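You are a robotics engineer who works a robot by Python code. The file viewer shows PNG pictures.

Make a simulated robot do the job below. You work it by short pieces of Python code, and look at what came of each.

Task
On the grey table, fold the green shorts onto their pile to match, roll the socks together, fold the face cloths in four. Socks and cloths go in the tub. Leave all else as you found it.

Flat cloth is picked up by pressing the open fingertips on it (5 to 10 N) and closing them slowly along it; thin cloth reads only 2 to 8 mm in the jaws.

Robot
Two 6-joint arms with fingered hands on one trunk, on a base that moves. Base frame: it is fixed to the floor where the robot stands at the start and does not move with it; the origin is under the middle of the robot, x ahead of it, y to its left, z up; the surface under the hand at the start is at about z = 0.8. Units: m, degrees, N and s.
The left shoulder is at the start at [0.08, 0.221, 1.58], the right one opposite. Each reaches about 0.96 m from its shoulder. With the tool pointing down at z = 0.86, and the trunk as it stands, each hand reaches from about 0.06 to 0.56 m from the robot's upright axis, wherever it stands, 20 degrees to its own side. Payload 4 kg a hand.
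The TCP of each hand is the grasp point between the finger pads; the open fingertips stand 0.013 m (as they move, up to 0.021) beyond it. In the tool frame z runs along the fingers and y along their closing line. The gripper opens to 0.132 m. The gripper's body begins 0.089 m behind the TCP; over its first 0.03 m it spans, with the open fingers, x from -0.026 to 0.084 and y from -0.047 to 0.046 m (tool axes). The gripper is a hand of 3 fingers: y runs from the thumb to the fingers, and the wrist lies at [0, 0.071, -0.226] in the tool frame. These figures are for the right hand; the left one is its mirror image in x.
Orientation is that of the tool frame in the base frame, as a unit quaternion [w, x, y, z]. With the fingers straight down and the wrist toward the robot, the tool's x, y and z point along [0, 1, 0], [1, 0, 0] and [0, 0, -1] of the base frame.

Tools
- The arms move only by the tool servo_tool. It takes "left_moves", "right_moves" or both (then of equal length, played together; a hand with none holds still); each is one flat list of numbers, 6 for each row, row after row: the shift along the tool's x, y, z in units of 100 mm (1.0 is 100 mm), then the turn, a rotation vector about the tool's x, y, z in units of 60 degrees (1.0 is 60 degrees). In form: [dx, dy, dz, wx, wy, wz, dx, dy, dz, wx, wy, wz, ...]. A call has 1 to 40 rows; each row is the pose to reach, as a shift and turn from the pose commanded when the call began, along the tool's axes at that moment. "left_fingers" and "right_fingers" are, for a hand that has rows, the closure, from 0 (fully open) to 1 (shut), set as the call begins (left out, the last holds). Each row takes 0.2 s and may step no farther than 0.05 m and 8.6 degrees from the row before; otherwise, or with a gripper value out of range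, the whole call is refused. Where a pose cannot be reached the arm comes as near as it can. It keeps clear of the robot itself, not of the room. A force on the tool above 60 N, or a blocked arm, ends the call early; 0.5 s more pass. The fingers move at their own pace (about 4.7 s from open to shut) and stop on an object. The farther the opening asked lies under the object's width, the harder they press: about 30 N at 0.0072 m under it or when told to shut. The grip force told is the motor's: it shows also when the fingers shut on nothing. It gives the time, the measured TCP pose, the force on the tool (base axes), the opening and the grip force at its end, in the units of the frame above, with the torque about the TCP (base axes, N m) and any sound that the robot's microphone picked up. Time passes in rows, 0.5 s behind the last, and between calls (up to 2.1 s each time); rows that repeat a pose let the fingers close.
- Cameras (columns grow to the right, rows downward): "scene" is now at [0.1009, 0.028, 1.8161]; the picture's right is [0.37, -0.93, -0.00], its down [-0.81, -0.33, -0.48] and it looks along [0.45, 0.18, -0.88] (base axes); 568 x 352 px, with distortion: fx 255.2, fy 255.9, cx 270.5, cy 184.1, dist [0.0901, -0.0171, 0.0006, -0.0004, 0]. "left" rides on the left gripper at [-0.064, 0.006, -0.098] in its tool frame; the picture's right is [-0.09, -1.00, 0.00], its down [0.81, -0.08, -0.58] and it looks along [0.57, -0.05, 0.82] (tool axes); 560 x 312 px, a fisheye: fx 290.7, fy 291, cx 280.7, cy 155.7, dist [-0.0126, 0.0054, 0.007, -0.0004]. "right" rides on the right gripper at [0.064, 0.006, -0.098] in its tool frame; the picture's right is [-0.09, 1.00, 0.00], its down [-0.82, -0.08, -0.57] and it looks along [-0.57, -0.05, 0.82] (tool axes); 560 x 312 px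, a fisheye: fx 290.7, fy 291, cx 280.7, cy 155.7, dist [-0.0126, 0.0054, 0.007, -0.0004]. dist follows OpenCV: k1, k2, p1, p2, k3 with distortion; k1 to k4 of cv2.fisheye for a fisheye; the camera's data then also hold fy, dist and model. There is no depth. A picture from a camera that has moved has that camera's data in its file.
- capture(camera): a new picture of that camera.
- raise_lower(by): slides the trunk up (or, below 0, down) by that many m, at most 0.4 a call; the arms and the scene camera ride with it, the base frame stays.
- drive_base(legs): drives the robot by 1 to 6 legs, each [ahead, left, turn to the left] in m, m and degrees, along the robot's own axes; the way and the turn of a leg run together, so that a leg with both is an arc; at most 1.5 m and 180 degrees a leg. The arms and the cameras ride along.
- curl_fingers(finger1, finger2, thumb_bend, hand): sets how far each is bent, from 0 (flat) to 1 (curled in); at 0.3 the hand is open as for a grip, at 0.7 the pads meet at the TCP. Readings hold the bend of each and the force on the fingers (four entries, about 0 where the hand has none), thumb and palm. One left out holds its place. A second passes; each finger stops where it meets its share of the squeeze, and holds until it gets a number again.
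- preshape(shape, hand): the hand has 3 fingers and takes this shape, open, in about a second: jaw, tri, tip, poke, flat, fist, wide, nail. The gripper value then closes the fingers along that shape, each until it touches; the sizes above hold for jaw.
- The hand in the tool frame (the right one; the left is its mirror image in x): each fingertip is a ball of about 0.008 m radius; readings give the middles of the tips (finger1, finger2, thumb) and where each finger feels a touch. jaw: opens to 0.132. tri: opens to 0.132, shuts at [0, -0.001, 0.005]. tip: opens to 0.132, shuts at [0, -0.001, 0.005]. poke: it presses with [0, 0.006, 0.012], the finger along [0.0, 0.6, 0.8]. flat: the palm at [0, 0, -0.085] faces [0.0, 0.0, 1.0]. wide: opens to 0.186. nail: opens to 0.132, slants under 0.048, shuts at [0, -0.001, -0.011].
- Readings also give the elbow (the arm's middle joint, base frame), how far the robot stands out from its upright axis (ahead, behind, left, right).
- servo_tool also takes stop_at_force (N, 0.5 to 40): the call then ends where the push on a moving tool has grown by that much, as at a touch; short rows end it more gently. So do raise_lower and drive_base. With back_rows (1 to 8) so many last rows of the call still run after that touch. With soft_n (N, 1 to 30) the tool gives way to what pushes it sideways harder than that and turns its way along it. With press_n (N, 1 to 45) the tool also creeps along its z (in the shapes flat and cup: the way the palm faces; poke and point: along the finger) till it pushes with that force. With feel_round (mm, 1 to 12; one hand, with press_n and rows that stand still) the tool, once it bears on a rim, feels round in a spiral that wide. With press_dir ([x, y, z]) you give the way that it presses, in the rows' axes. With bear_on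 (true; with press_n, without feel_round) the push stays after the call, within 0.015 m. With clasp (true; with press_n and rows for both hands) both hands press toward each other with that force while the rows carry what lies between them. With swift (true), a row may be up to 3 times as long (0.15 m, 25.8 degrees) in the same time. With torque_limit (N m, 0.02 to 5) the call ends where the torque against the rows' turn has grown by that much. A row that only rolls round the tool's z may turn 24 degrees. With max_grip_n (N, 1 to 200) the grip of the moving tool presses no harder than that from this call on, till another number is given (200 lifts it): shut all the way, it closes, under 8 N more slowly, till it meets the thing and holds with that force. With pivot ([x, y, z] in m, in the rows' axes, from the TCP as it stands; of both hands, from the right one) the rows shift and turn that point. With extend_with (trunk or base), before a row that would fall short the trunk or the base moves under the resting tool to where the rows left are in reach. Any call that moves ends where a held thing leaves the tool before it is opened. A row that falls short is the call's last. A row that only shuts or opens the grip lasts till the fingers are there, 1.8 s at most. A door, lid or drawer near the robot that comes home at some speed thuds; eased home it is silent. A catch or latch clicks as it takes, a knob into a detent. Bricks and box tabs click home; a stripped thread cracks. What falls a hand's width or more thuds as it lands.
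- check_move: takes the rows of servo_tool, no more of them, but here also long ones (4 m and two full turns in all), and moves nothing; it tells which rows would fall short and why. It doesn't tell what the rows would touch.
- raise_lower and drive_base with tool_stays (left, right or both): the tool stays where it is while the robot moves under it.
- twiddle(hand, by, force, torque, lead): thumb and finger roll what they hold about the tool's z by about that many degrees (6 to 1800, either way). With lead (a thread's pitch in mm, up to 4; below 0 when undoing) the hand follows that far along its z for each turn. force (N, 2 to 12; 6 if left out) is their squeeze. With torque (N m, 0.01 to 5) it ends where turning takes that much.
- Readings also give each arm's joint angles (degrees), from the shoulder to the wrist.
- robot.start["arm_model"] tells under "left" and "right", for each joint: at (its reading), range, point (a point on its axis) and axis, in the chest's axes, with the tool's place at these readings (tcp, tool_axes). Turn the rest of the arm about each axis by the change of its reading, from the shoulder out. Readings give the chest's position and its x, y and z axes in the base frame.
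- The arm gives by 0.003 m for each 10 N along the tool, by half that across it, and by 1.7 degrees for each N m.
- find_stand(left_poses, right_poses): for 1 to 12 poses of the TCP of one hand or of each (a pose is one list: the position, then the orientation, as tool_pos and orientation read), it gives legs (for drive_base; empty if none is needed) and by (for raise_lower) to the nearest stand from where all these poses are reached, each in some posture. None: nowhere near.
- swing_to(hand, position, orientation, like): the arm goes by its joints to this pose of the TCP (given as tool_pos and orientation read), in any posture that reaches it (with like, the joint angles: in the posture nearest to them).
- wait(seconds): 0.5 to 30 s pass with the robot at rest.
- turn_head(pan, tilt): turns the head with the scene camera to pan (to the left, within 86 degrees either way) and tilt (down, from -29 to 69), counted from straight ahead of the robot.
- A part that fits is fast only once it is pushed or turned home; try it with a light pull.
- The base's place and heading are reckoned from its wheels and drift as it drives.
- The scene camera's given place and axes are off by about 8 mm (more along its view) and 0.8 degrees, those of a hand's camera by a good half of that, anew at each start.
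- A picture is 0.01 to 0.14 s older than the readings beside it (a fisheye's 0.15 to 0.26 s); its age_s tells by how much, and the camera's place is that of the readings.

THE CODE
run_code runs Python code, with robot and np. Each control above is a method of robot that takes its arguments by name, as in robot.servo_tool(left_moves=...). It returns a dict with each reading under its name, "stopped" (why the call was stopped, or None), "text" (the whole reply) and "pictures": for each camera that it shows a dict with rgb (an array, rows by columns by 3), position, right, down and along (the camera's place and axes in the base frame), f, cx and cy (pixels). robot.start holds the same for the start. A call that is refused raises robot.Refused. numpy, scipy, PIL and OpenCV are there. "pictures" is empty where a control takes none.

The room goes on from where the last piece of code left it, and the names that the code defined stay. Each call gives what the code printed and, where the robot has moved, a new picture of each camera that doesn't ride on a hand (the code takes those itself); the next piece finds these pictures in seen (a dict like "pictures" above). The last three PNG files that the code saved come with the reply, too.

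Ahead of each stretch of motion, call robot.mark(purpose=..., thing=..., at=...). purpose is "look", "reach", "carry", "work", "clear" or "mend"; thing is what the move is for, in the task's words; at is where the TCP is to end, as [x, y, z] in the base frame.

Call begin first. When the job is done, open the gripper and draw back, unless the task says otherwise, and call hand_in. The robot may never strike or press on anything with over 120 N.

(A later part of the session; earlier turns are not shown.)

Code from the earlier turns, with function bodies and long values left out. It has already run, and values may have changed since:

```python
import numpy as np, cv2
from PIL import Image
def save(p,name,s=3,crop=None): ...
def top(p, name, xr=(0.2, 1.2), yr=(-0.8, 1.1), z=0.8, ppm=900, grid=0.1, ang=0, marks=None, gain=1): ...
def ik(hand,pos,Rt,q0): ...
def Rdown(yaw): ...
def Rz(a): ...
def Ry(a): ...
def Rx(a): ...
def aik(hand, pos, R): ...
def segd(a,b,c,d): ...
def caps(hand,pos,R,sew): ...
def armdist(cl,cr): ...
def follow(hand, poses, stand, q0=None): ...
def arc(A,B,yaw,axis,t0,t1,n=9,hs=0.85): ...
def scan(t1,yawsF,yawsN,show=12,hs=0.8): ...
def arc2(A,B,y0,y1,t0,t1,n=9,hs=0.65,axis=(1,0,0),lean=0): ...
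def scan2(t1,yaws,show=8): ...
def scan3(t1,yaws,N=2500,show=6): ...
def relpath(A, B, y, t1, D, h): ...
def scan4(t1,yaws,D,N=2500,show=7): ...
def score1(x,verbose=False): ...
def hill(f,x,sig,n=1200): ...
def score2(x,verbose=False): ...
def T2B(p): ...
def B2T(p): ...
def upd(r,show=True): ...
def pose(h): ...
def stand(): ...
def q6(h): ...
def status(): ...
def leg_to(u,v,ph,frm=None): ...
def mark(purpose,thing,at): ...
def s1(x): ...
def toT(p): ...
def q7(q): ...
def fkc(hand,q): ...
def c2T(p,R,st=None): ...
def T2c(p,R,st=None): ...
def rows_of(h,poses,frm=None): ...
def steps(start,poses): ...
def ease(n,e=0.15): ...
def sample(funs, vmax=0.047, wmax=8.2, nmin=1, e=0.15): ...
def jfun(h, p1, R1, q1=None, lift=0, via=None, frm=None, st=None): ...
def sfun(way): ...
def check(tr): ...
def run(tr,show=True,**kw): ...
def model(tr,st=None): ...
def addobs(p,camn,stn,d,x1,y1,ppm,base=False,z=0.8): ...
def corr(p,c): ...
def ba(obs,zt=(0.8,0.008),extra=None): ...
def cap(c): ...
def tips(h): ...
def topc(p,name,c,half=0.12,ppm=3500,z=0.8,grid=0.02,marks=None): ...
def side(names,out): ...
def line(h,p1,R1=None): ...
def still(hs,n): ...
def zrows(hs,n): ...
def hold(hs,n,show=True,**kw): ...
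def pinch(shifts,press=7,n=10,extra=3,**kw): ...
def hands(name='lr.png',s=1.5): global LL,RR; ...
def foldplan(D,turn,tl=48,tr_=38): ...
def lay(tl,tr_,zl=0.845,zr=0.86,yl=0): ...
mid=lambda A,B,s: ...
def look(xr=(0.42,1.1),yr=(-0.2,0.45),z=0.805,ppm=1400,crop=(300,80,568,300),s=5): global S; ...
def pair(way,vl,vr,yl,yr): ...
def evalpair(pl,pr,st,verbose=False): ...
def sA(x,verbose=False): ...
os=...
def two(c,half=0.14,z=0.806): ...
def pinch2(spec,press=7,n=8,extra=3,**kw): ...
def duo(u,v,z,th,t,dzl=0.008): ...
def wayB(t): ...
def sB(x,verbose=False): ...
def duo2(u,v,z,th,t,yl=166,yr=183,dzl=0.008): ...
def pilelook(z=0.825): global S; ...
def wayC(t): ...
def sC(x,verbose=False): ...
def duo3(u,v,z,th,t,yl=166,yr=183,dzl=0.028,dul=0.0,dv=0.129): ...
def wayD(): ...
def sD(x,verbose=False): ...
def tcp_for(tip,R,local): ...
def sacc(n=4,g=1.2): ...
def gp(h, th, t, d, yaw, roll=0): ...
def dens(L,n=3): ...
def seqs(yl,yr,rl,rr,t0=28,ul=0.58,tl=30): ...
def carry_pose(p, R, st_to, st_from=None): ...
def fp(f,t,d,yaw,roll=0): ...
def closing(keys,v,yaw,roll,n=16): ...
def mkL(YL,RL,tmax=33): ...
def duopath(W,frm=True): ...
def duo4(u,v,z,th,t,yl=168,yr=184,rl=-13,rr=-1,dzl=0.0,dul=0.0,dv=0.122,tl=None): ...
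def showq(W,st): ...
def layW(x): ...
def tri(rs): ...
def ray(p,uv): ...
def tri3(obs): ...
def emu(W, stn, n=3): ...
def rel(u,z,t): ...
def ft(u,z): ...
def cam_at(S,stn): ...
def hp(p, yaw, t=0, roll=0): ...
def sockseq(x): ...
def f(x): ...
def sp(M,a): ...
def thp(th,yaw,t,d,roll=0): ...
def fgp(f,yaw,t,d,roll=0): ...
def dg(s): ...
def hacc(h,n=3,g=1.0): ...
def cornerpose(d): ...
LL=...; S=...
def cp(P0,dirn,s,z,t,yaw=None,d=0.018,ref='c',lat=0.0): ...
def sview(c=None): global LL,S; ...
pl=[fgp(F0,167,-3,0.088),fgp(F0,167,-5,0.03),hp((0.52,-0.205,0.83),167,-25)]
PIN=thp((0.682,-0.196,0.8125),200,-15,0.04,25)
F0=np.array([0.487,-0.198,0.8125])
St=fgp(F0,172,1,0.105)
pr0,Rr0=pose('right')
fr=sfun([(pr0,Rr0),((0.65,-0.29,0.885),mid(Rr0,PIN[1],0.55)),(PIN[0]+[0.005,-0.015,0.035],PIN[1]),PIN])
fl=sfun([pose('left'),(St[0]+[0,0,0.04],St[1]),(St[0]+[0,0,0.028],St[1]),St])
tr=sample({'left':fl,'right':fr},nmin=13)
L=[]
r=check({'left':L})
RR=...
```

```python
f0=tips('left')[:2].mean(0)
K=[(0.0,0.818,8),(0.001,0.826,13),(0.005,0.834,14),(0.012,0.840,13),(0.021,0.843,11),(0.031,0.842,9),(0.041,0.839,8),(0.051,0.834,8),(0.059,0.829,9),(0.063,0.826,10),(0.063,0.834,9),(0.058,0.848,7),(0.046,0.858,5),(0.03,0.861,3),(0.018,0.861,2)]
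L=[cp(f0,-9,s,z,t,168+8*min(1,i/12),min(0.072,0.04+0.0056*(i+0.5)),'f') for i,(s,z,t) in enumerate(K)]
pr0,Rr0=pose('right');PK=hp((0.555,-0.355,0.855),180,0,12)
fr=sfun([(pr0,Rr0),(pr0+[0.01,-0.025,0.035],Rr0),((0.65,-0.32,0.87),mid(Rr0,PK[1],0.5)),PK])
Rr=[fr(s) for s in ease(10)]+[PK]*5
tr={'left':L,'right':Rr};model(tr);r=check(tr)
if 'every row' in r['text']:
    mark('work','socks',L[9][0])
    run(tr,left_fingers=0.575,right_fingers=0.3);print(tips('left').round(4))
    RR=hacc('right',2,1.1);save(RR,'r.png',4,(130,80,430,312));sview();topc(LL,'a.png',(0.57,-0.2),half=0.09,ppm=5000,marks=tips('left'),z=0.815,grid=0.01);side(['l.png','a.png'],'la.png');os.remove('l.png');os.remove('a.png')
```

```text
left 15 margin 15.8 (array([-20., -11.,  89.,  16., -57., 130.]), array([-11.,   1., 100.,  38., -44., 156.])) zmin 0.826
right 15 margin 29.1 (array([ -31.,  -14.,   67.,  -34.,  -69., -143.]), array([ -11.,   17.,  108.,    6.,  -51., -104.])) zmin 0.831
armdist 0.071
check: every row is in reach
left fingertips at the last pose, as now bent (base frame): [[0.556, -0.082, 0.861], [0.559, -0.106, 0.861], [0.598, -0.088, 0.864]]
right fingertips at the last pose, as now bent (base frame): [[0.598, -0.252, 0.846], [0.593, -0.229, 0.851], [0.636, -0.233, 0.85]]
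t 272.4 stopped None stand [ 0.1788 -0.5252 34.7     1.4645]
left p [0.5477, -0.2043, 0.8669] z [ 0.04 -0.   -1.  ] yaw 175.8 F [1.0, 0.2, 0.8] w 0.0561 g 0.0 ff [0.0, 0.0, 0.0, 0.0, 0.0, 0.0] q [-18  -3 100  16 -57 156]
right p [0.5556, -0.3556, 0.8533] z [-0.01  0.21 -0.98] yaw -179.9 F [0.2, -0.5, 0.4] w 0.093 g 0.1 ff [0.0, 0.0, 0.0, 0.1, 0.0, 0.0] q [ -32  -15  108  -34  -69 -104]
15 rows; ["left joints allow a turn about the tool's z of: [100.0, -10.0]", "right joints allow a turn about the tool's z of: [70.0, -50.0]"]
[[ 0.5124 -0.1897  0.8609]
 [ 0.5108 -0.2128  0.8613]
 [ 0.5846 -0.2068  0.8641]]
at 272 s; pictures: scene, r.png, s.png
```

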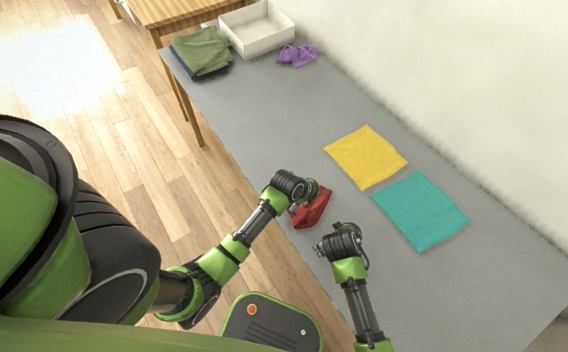

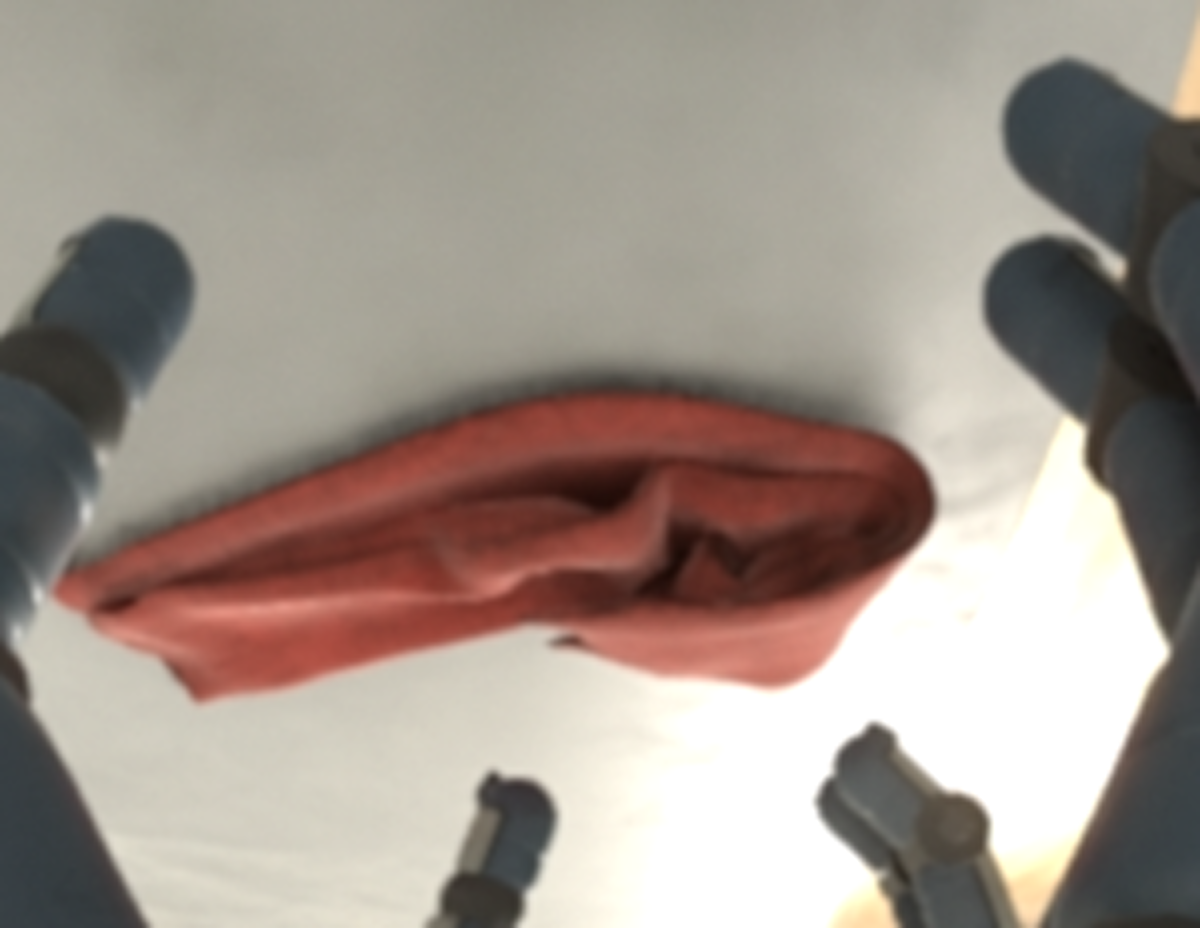

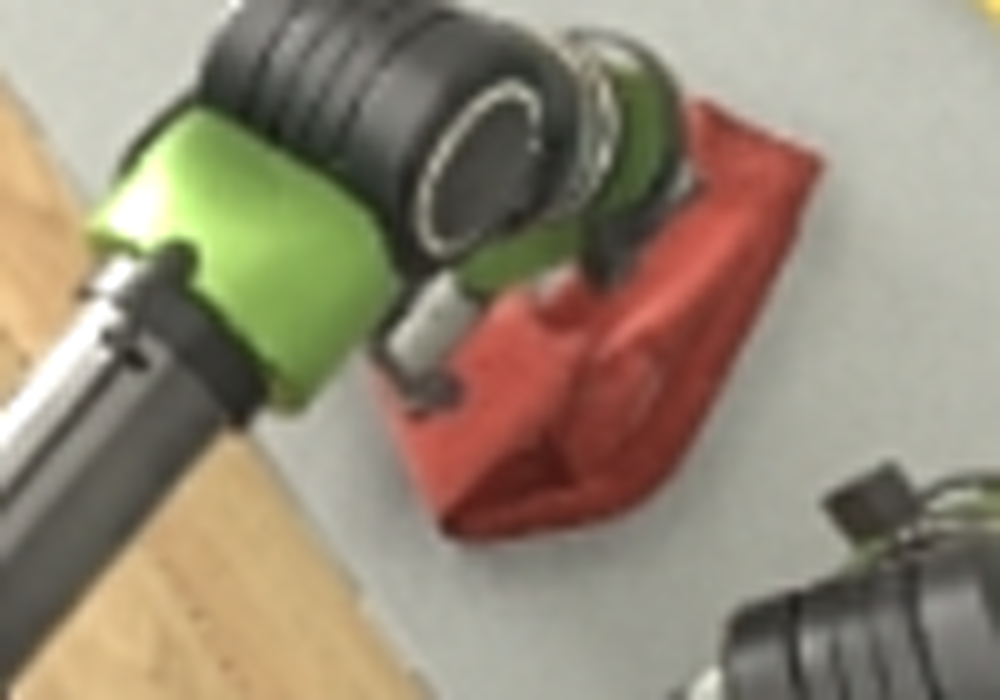

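```python
def sock_view(c=(0.57,-0.2),z=0.815):
    global LL,RR,S
    RR=hacc('right',2,1.1);im=RR['rgb'][60:312,100:460][::-1,::-1];Image.fromarray(cv2.resize(im,None,fx=3.5,fy=3.5,interpolation=cv2.INTER_CUBIC)).save('r.png')
    LL=hacc('left',2,1.1);save(LL,'l.png',2.6,(100,0,500,260));topc(LL,'a.png',c,half=0.1,ppm=4000,marks=tips('left'),z=z,grid=0.01)
sock_view()
```

```text
at 272 s; pictures: r.png, l.png, a.png
```

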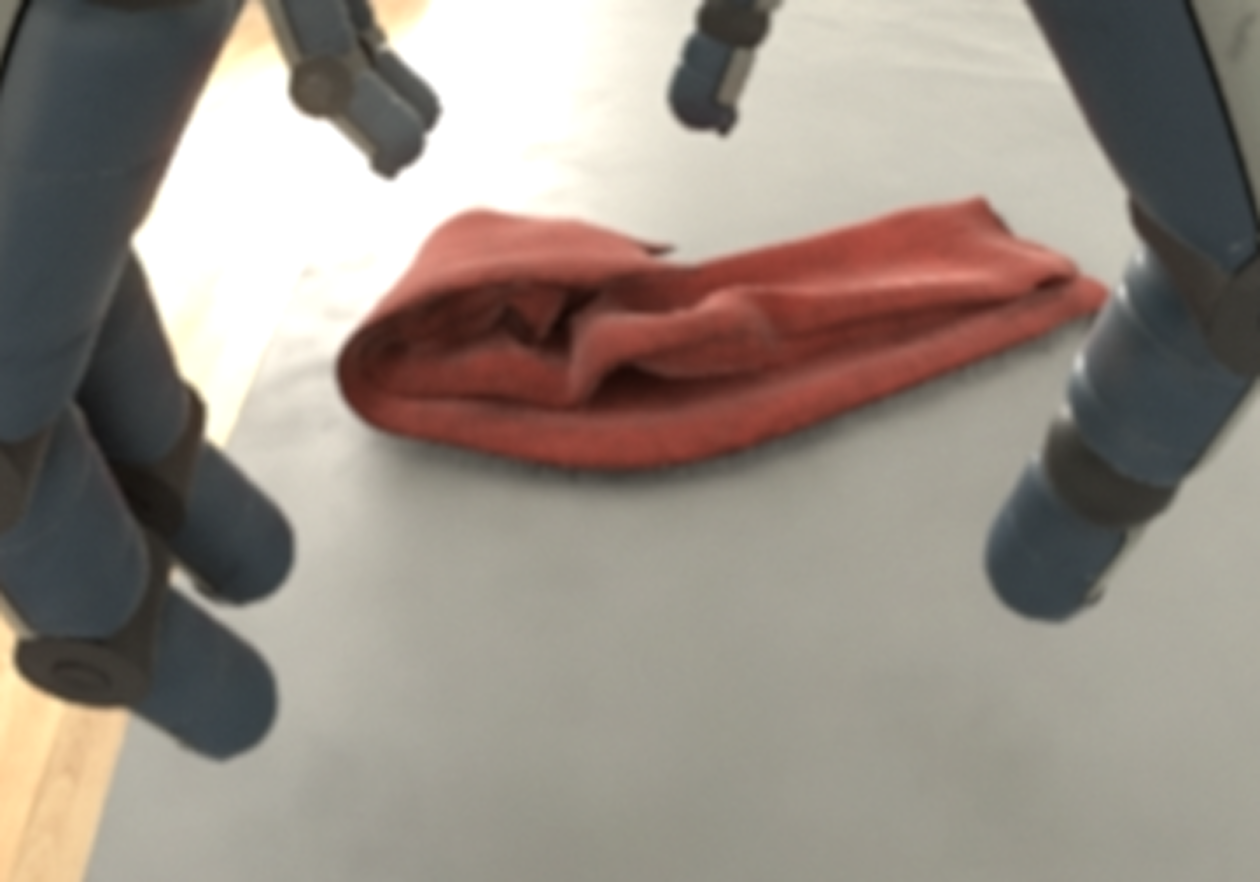

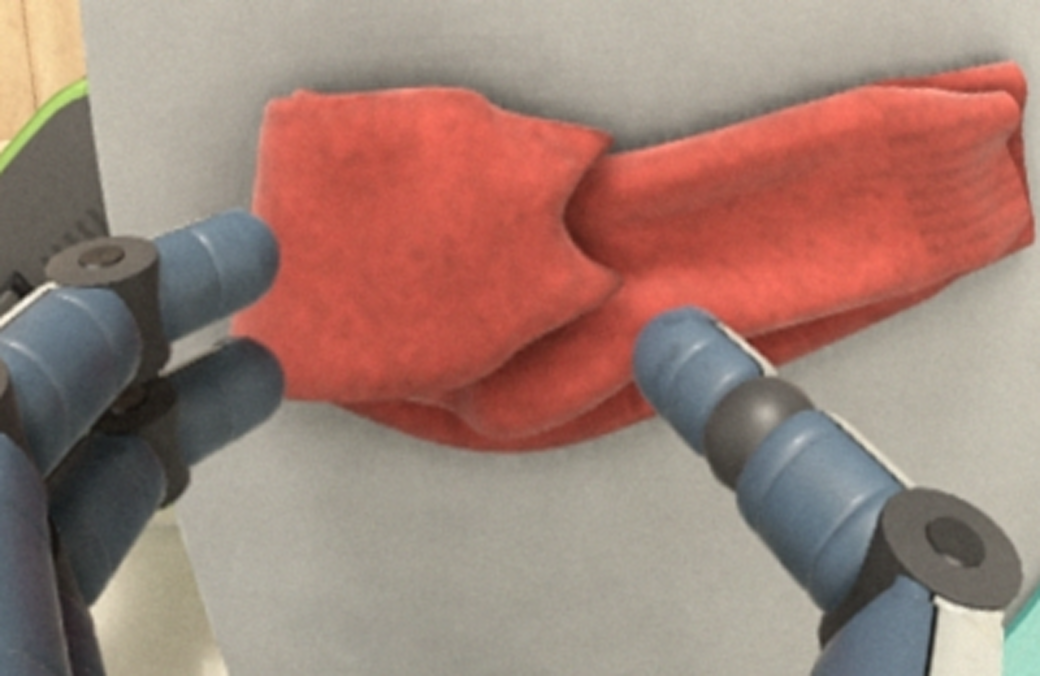

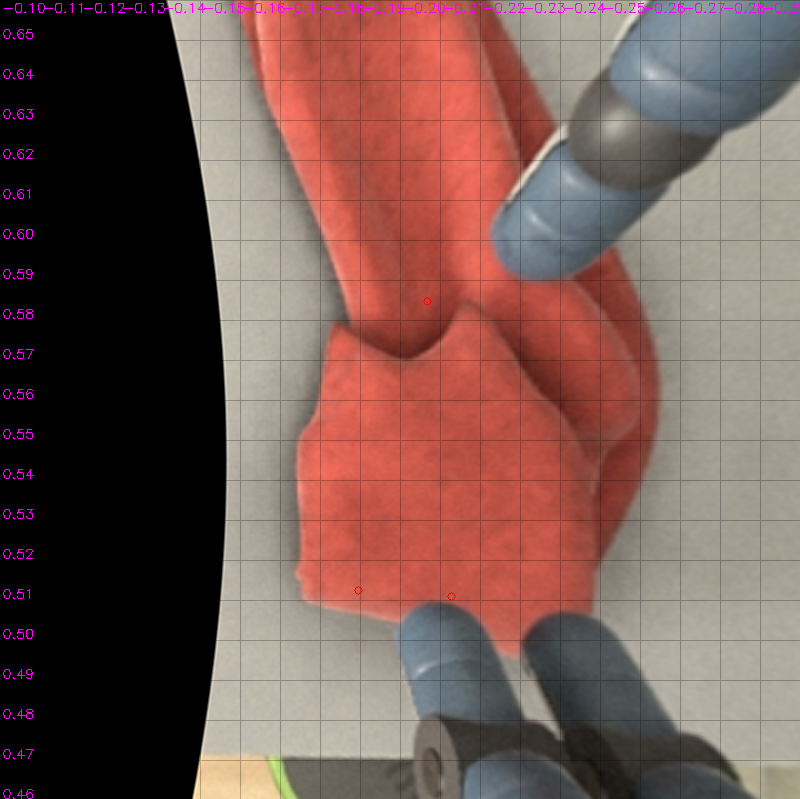

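```python
lp=lambda x,y:(100+x/2.6,y/2.6)
rp=lambda x,y:(459.5-x/3.5,311.5-y/3.5)
print('left spike',tri3([(LL,lp(612,140)),(RR,rp(676,247))]))
print('left shoulder',tri3([(LL,lp(475,90)),(RR,rp(580,221))]))
print('left cuff',tri3([(LL,lp(1018,63)),(RR,rp(983,198))]))
print('right cuff',tri3([(LL,lp(1033,243)),(RR,rp(1110,295))]))
print('S2 heel',tri3([(LL,lp(500,436)),(RR,rp(590,325))]))
for uv in[(340,370),(400,312),(480,287),(560,275),(400,432)]:
    o=RR['position'];d=ray(RR,rp(*uv))[0];print(uv,(o+d*(-0.236-o[1])/d[1]).round(3))
for uv in[(430,235),(480,209),(530,214),(580,221)]:
    o=RR['position'];d=ray(RR,rp(*uv))[0];print(uv,(o+d*(-0.165-o[1])/d[1]).round(3))
```

```text
left spike (array([ 0.5807, -0.1856,  0.8108]), [0.0001, 0.0001])
left shoulder (array([ 0.5531, -0.1748,  0.8154]), [0.0017, 0.0017])
left cuff (array([ 0.6845, -0.1535,  0.8105]), [0.001, 0.001])
right cuff (array([ 0.7109, -0.2024,  0.8037]), [0.0015, 0.0015])
S2 heel (array([ 0.5561, -0.2512,  0.8261]), [0.0021, 0.0021])
(340, 370) [ 0.494 -0.236  0.81 ]
(400, 312) [ 0.511 -0.236  0.824]
(480, 287) [ 0.53  -0.236  0.829]
(560, 275) [ 0.548 -0.236  0.831]
(400, 432) [ 0.506 -0.236  0.79 ]
(430, 235) [ 0.511 -0.165  0.81 ]
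(480, 209) [ 0.526 -0.165  0.817]
(530, 214) [ 0.541 -0.165  0.814]
(580, 221) [ 0.555 -0.165  0.811]
at 272 s; pictures: none, as the robot has not moved
```

```python
for h in('left','right'):
    for yaw in(175,185,195,205):
        o=[]
        for rl in((0,-8) if h=='left' else (0,8)):
            P_=[hp((0.53+0.0006*(30-t),-0.2,0.825),yaw,t,rl) for t in np.linspace(0,30,4)]+[hp((0.53+0.0006*(30-t),-0.2,0.825),yaw,t,rl) for t in np.linspace(30,-45,9)]
            m,Q,C=follow(h,P_,stand(),q6(h));o.append((rl,round(m),None if Q is None else (np.round(Q[3]).astype(int).tolist(),np.round(Q[-1]).astype(int).tolist())))
        print(h,yaw,o)
S=cap('scene');top(S,'t.png',xr=(-0.2,1.3),yr=(-1.3,-0.4),ppm=600,grid=0.1,z=0.0)
```

```text
left 175 [(0, 0, ([-9, -15, 93, 71, -31, 101], [-25, 43, 22, -1, -70, 166])), (-8, -99, None)]
left 185 [(0, -9, ([-15, -17, 94, 59, -16, 116], [-24, 47, 13, -1, -65, 174])), (-8, -99, None)]
left 195 [(0, -99, None), (-8, -99, None)]
left 205 [(0, -111, ([-28, -16, 94, 116, 20, 69], [-20, 45, 18, 1, -68, -170])), (-8, -108, ([-22, -17, 95, -36, -9, -136], [-17, 41, 26, 7, -71, -170]))]
right 175 [(0, 17, ([-57, 20, 52, -69, -90, -71], [-20, 34, 39, 4, -75, -121])), (8, 29, ([-57, 14, 60, -71, -85, -68], [-19, 27, 51, 7, -74, -118]))]
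right 185 [(0, 6, ([-57, 14, 61, -71, -82, -77], [-22, 40, 28, 4, -71, -130])), (8, 21, ([-56, 9, 68, -73, -76, -73], [-20, 31, 43, 8, -73, -128]))]
right 195 [(0, -99, None), (8, 11, ([-55, 4, 74, -74, -65, -78], [-21, 37, 33, 8, -70, -137]))]
right 205 [(0, -99, None), (8, -99, None)]
at 272 s; pictures: t.png
```

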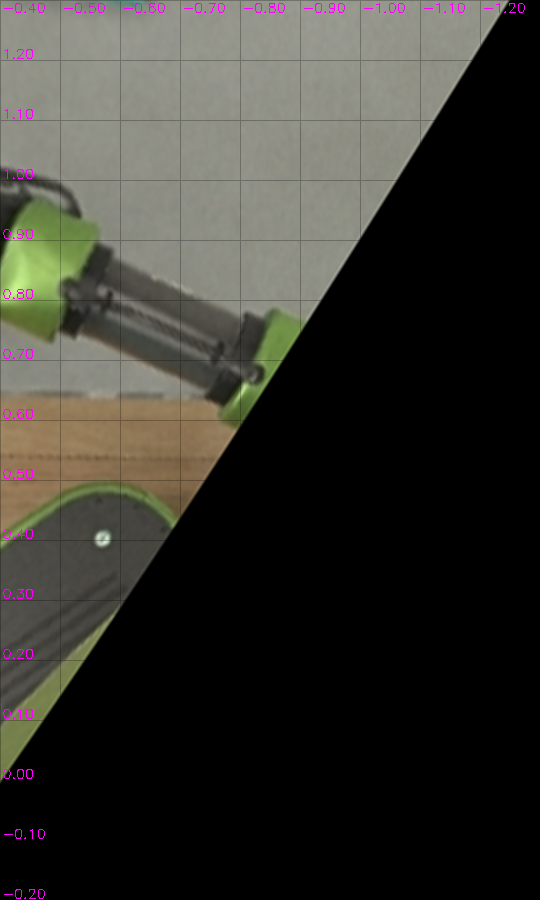

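```python
for cz in(1.42,1.38,1.34):
    st=stand().copy();st[3]=cz
    for (u,v,yaw) in[(0.51,-0.205,175),(0.54,-0.205,190),(0.58,-0.2,202),(0.62,-0.19,205)]:
        P_=[hp((u+0.0005*(30-t),v,0.825),yaw,t,2) for t in np.linspace(0,30,4)]+[hp((u+0.0005*(30-t),v,0.825),yaw,t,2) for t in np.linspace(30,-45,9)]
        m,Q,C=follow('right',P_,st,q6('right'))
        pk=hp((0.55,-0.045,0.86),160,0,-10);N=follow('left',[pk],st,q6('left'))
        print(cz,u,yaw,round(m),None if Q is None else (np.round(Q[3]).astype(int).tolist(),np.round(Q[-1]).astype(int).tolist(),round(min(armdist(caps('right',*c),caps('left',*N[2][0])) for c in C),3)),round(N[0]))
```

```text
1.42 0.51 175 21 ([-59, 15, 67, -69, -94, -78], [-22, 24, 62, 5, -87, -117], np.float64(-0.003)) 31
1.42 0.54 190 25 ([-55, 7, 78, -71, -77, -87], [-21, 33, 47, 5, -83, -133], np.float64(0.04)) 31
1.42 0.58 202 -99 None 31
1.42 0.62 205 -99 None 31
1.38 0.51 175 18 ([-59, 14, 76, -70, -97, -85], [-22, 24, 70, 5, -95, -116], np.float64(-0.022)) 26
1.38 0.54 190 24 ([-55, 6, 86, -69, -79, -94], [-21, 31, 57, 5, -91, -133], np.float64(0.023)) 26
1.38 0.58 202 16 ([-47, 2, 90, -66, -62, -103], [-20, 42, 38, 4, -84, -147], np.float64(0.076)) 26
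1.38 0.62 205 -99 None 26
1.34 0.51 175 14 ([-59, 13, 83, -71, -99, -92], [-22, 24, 77, 5, -101, -116], np.float64(-0.04)) 21
1.34 0.54 190 17 ([-55, 6, 92, -68, -82, -100], [-21, 31, 65, 5, -98, -132], np.float64(0.012)) 21
1.34 0.58 202 22 ([-47, 2, 97, -63, -65, -109], [-20, 40, 49, 4, -93, -146], np.float64(0.069)) 21
1.34 0.62 205 5 ([-41, 4, 95, -59, -57, -114], [-18, 52, 27, 4, -82, -152], np.float64(0.088)) 21
at 272 s; pictures: none, as the robot has not moved
```

```python
dz=stand()[3]-1.37
F0=np.array([0.488,-0.204,0.8145])
PG=fgp(F0+[0,0,0.045],178,6,0.08,0);PKL=hp((0.555,-0.03,0.86),166,0,-12)
up=lambda P:(P[0]+[0,0,dz],P[1])
tr=sample({'left':line('left',*up(PKL)),'right':line('right',*up(PG))});model(tr);r=check(tr)
if 'every row' in r['text']:
    mark('reach','socks',PG[0])
    run(tr,False,left_fingers=0.3,right_fingers=0.515)
    r=robot.raise_lower(by=-float(dz));upd(r)
def sock_view(c=(0.57,-0.2),z=0.815):
    global LL,RR
    LL=hacc('left',2,1.1);im=LL['rgb'][100:312,110:470][::-1,::-1];Image.fromarray(cv2.resize(im,None,fx=3.5,fy=3.5,interpolation=cv2.INTER_CUBIC)).save('l.png')
    RR=hacc('right',2,1.1);save(RR,'r.png',2.6,(60,0,460,260));topc(RR,'a.png',c,half=0.1,ppm=4000,marks=tips('right'),z=z,grid=0.02)
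sock_view()
```

```text
left 5 margin 22.6 (array([-13.,   0.,  84.,  22., -88., 133.]), array([  7.,  20.,  98.,  38., -63., 149.])) zmin 0.882
right 5 margin 16.9 (array([ -47.,  -10.,   93.,  -46.,  -98., -107.]), array([ -35.,   14.,  107.,  -36.,  -76., -104.])) zmin 0.872
armdist 0.031
check: every row is in reach
left fingertips at the last pose, as now bent (base frame): [[0.514, 0.093, 0.947], [0.513, 0.07, 0.952], [0.586, 0.079, 0.951]]
right fingertips at the last pose, as now bent (base frame): [[0.507, -0.117, 0.953], [0.503, -0.093, 0.952], [0.613, -0.087, 0.966]]
5 rows; ["left joints allow a turn about the tool's z of: [50.0, -30.0]", "right joints allow a turn about the tool's z of: [30.0, -60.0]"]
t 276.4 stopped None stand [ 0.1788 -0.5252 34.7     1.3699]
left p [0.5546, -0.0293, 0.8595] z [-0.05 -0.2  -0.98] yaw 166.1 F [0.6, -0.4, 0.0] w 0.0925 g 0.0 ff [0.1, 0.1, 0.0, 0.0, 0.1, 0.0] q [  7  20  86  38 -88 134]
right p [0.5276, -0.2041, 0.8688] z [ 0.11 -0.   -0.99] yaw 178.1 F [0.6, 0.1, 0.3] w 0.0636 g 0.1 ff [0.0, 0.0, 0.1, 0.0, 0.0, 0.0] q [ -48   14   94  -46  -98 -107]
at 276 s; pictures: scene, l.png, r.png, a.png
```

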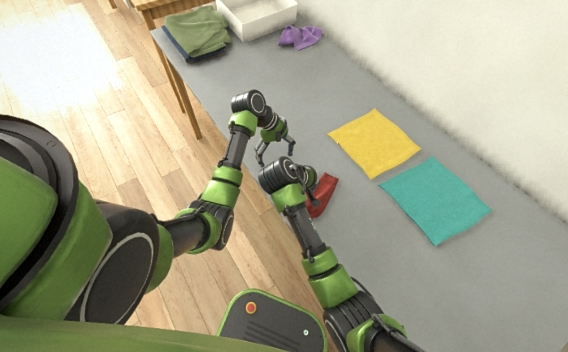

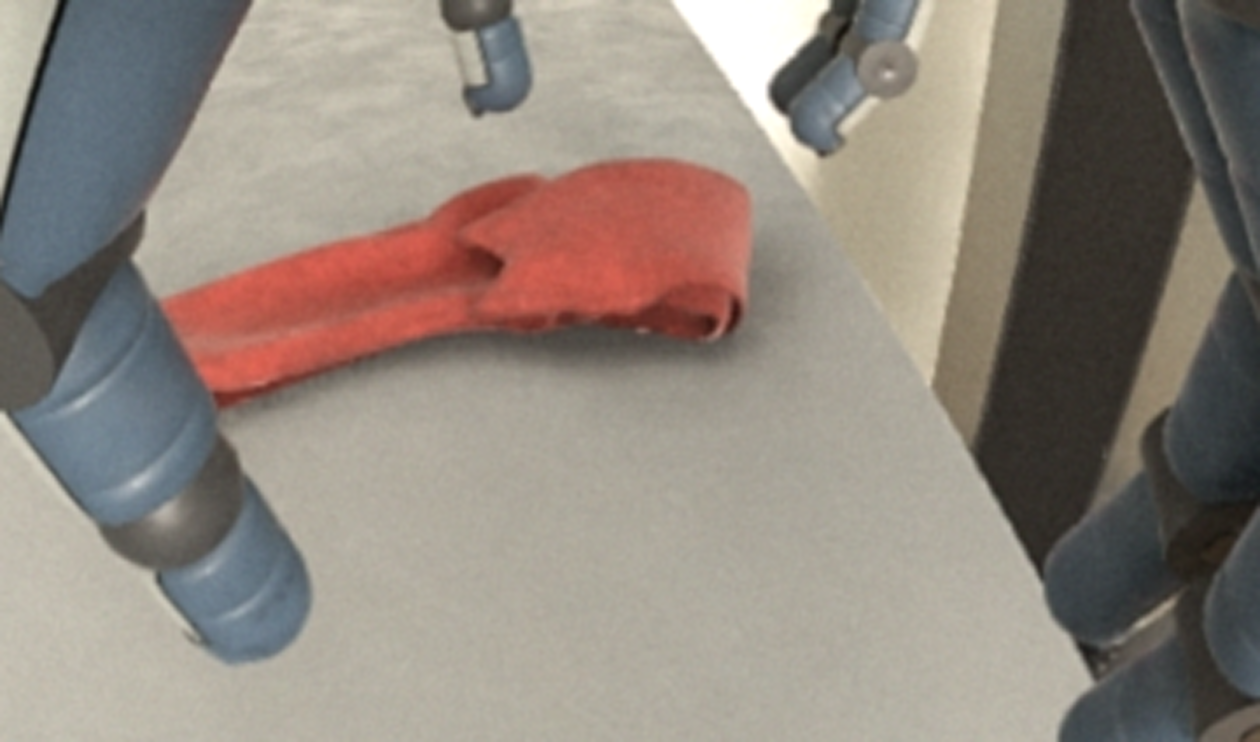

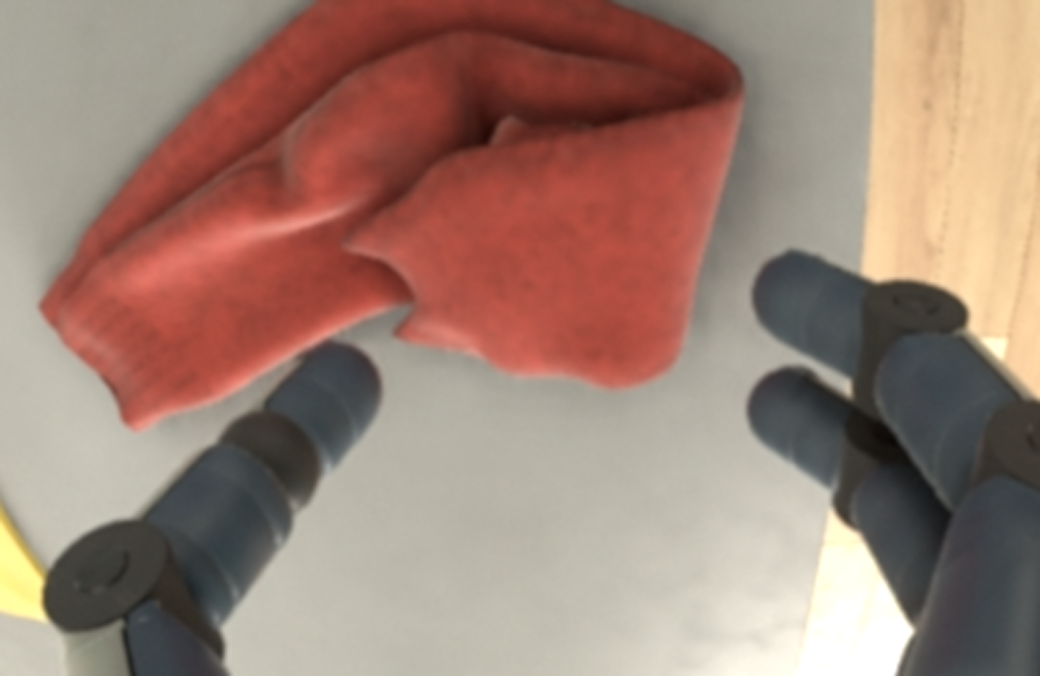

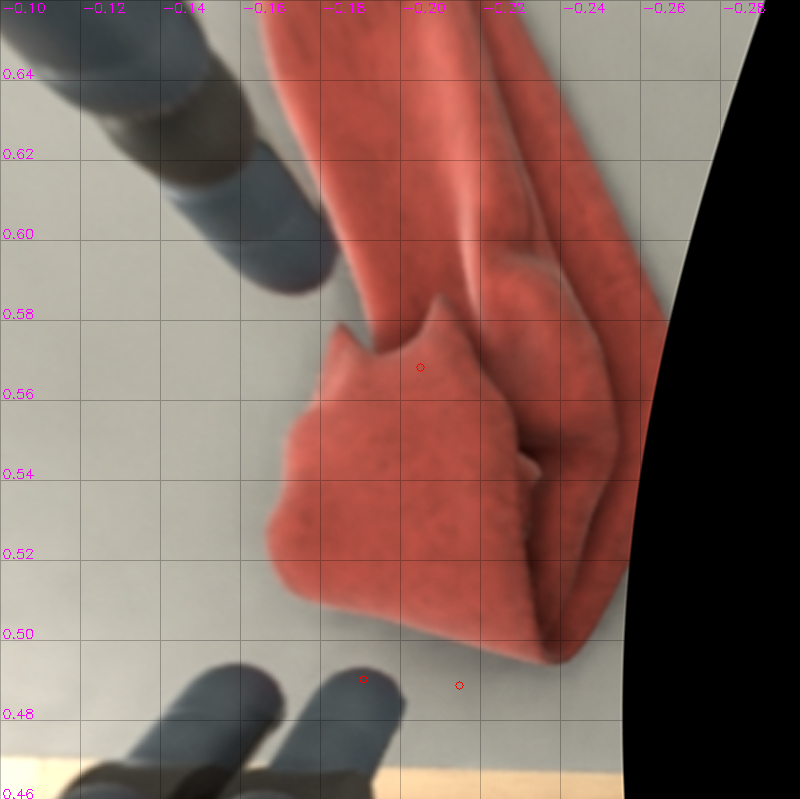

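```python
F0=np.array([0.488,-0.207,0.8135])
St=fgp(F0,180,7.5,0.08)
t1=sample({'right':line('right',*St)},vmax=0.025)
L=[]
for i in range(9):
    d=max(0.04,0.08-0.0056*(i+1));k=(0.08-d)/0.04
    L.append(fgp(F0+[0.008*k,0,0.004*k],180,7.5+2*k,d))
r=check({'right':t1['right']+L})
if 'every row' in r['text']:
    mark('work','socks',L[-1][0])
    run(t1,False);print(tips('right').round(4))
    run({'right':L},right_fingers=0.82);print(tips('right').round(4));sock_view()
```

```text
check: every row is in reach
right fingertips at the last pose, as now bent (base frame): [[0.511, -0.121, 0.815], [0.506, -0.097, 0.815], [0.586, -0.094, 0.829]]
2 rows; ["right joints allow a turn about the tool's z of: [40.0, -60.0]"]
[[ 0.4879 -0.2204  0.8138]
 [ 0.4888 -0.1964  0.8147]
 [ 0.5667 -0.2086  0.8259]]
t 280.7 stopped None stand [ 0.1788 -0.5252 34.7     1.37  ]
left p [0.5547, -0.0293, 0.8588] z [-0.05 -0.2  -0.98] yaw 166.1 F [0.7, -0.6, 0.0] w 0.0925 g 0.1 ff [0.0, 0.0, 0.1, 0.1, 0.1, 0.1] q [  7  20  85  38 -88 134]
right p [0.5151, -0.2065, 0.8259] z [ 0.17  0.   -0.99] yaw -179.9 F [0.7, -0.1, 0.3] w 0.0122 g 0.6 ff [0.0, 0.0, 0.1, 0.0, 0.0, 0.0] q [ -51   12   89  -50  -93 -101]
9 rows; ["right joints allow a turn about the tool's z of: [30.0, -60.0]"]
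[[ 0.5017 -0.2192  0.8192]
 [ 0.5033 -0.1941  0.8185]
 [ 0.529  -0.2068  0.8243]]
at 281 s; pictures: scene, l.png, r.png, a.png
```

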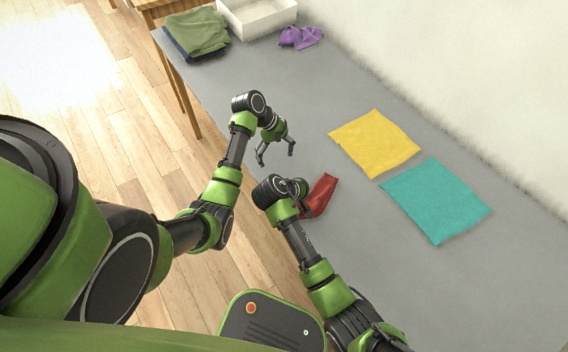

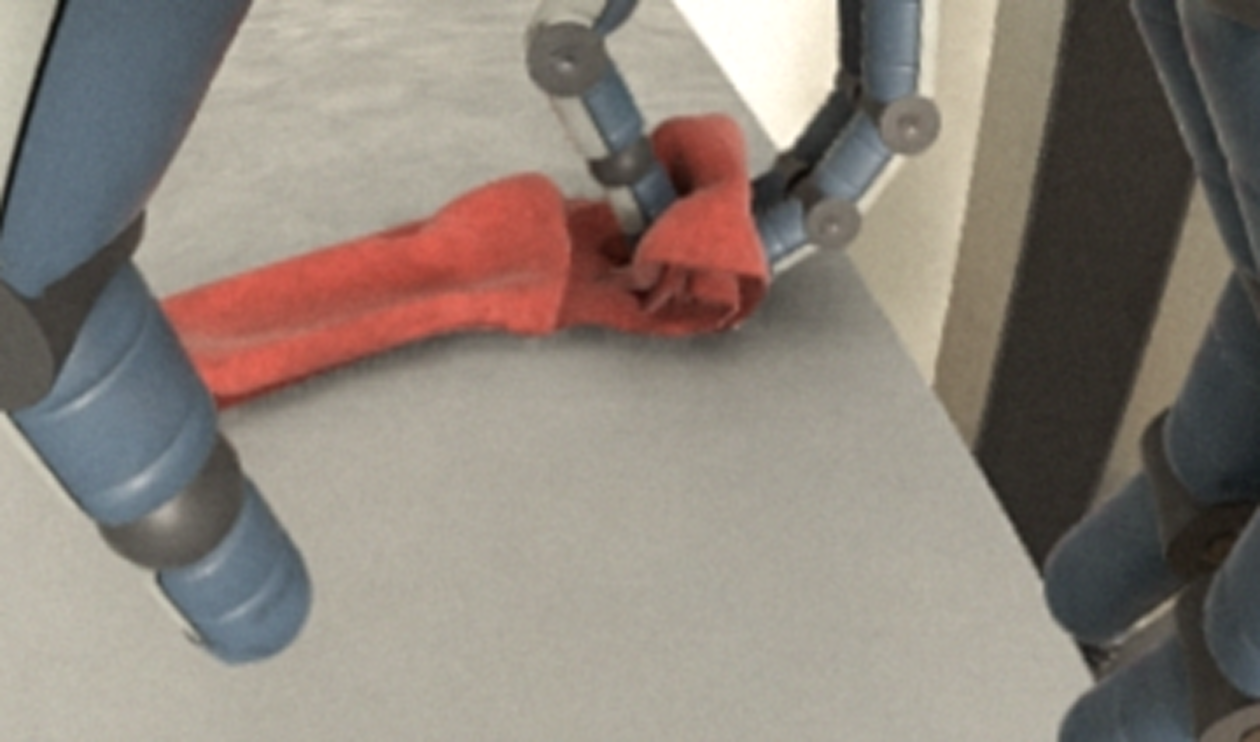

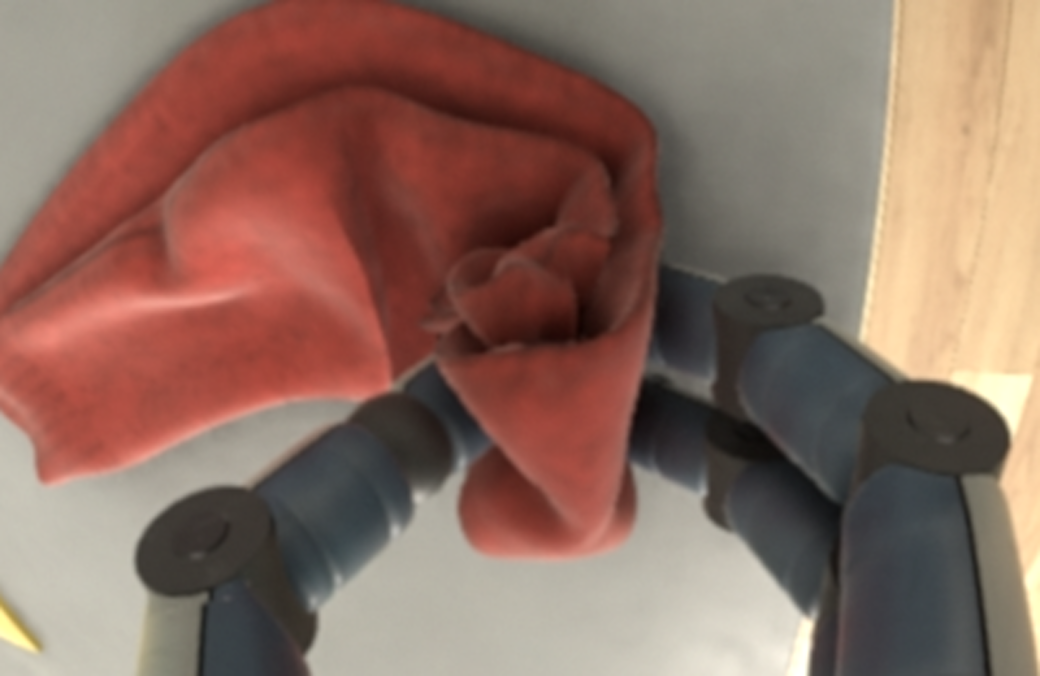

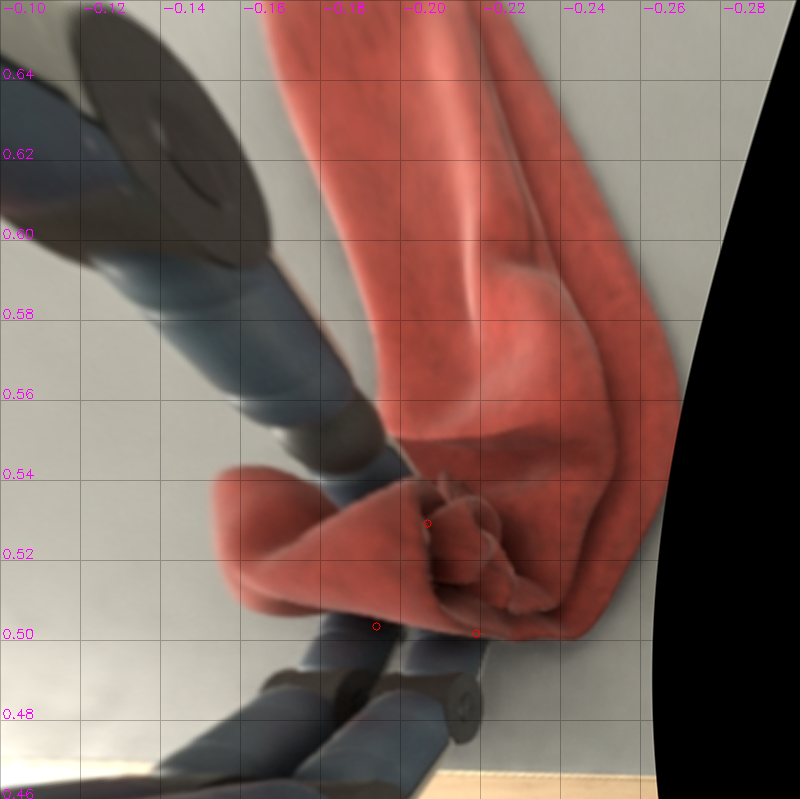

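```python
P0=(0.515,-0.2065)
W=[pose('right'),cp(P0,3,0.001,0.826,4,181,lat=0),cp(P0,3,0.005,0.831,-8,183),cp(P0,3,0.013,0.832,-26,186),cp(P0,3,0.021,0.829,-43,188)]
t1=sample({'right':sfun(W)},vmax=0.02,wmax=7.5)['right']
tr={'right':[pose('right')]*2+t1};model({'right':tr['right'],'left':[pose('left')]*len(tr['right'])});r=check(tr)
if 'every row' in r['text']:
    mark('work','socks',W[-1][0])
    run(tr,right_fingers=1.0,max_grip_n=10);print(tips('right').round(4));sock_view()
```

```text
right 10 margin 17.9 (array([ -50.,   12.,   68.,  -49.,  -97., -128.]), array([ -25.,   27.,   91.,    2.,  -93., -101.])) zmin 0.826
left 10 margin 27.6 (array([  7.,  20.,  84.,  38., -87., 133.]), array([  7.,  20.,  84.,  38., -87., 133.])) zmin 0.859
armdist 0.012
check: every row is in reach
right fingertips at the last pose, as now bent (base frame): [[0.56, -0.11, 0.837], [0.553, -0.087, 0.837], [0.576, -0.091, 0.819]]
t 283.7 stopped None stand [ 0.1788 -0.5252 34.7     1.3701]
left p [0.5545, -0.0296, 0.8589] z [-0.05 -0.2  -0.98] yaw 166.1 F [1.1, -0.2, 0.0] w 0.0925 g 0.1 ff [0.1, 0.1, 0.1, 0.0, 0.0, 0.0] q [  7  20  86  38 -88 134]
right p [0.5386, -0.2049, 0.832] z [-0.68 -0.09 -0.73] yaw -172.2 F [-1.2, -1.2, 1.3] w 0.009 g 10.3 ff [0.0, 0.0, 0.0, 0.0, 0.0, 0.0] q [ -26   26   70    3  -98 -127]
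10 rows; ["right joints allow a turn about the tool's z of: [40.0, -50.0]"]
[[ 0.5285 -0.2176  0.8364]
 [ 0.5257 -0.1934  0.8354]
 [ 0.5441 -0.2039  0.8249]]
at 284 s; pictures: scene, l.png, r.png, a.png
```

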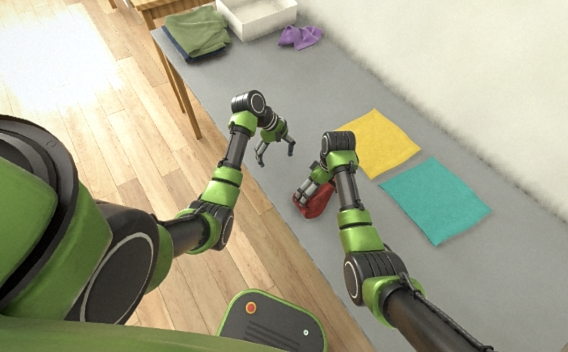

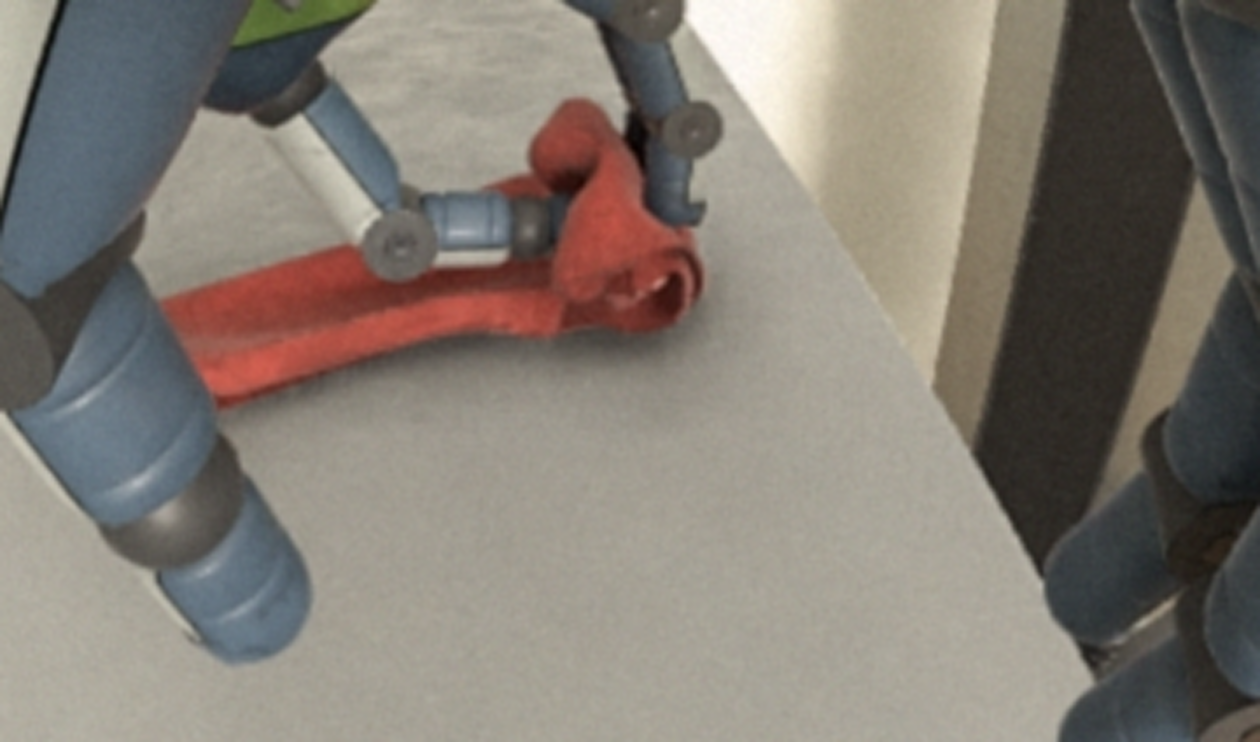

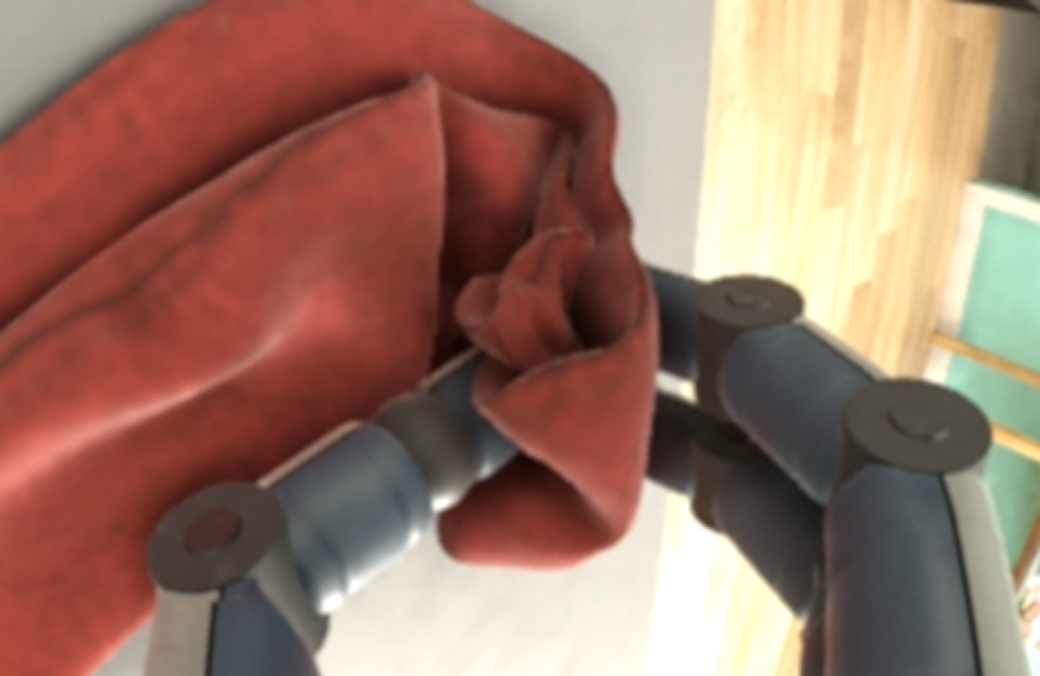

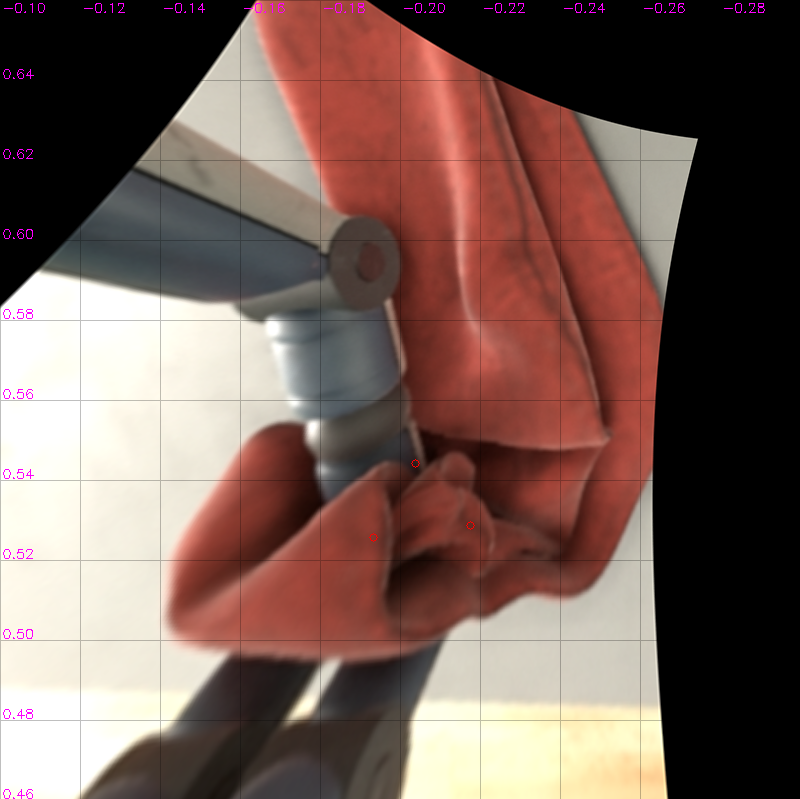

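```python
f0=tips('right')[:2].mean(0)
K=[(0.001,0.837,-36),(0.004,0.839,-28),(0.010,0.840,-20),(0.017,0.839,-12),(0.025,0.836,-4),(0.034,0.8335,3),(0.043,0.832,9),(0.052,0.831,14),(0.058,0.830,17)]
L=[cp(f0,4,s,z,t,188+2*min(1,i/8),min(0.045,0.022+0.0056*(i+0.5)),'f') for i,(s,z,t) in enumerate(K)]
model({'right':L});r=check({'right':L})
if 'every row' in r['text']:
    mark('work','socks',L[-1][0])
    run({'right':L},right_fingers=0.78);print(tips('right').round(4));sock_view()
```

```text
right 9 margin 18.7 (array([ -42.,   12.,   74.,  -52.,  -96., -126.]), array([ -28.,   24.,   90.,   -3.,  -77., -112.])) zmin 0.834
check: every row is in reach
right fingertips at the last pose, as now bent (base frame): [[0.629, -0.088, 0.833], [0.62, -0.066, 0.833], [0.641, -0.07, 0.842]]
t 286.4 stopped None stand [ 0.1788 -0.5252 34.7     1.37  ]
left p [0.5548, -0.0293, 0.8587] z [-0.05 -0.2  -0.98] yaw 166.1 F [1.4, -0.7, -0.1] w 0.0925 g 0.1 ff [0.1, 0.0, 0.0, 0.0, 0.1, 0.0] q [  7  20  85  38 -88 134]
right p [0.605, -0.1972, 0.842] z [ 0.29  0.05 -0.95] yaw -169.7 F [-0.3, -0.2, -0.1] w 0.0307 g 0.0 ff [0.0, 0.1, 0.1, 0.1, 0.1, 0.1] q [ -42   11   90  -52  -77 -112]
9 rows; ["right joints allow a turn about the tool's z of: [60.0, -50.0]"]
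[[ 0.587  -0.213   0.8305]
 [ 0.5824 -0.1888  0.8306]
 [ 0.6285 -0.1933  0.8444]]
at 286 s; pictures: scene, l.png, r.png, a.png
```

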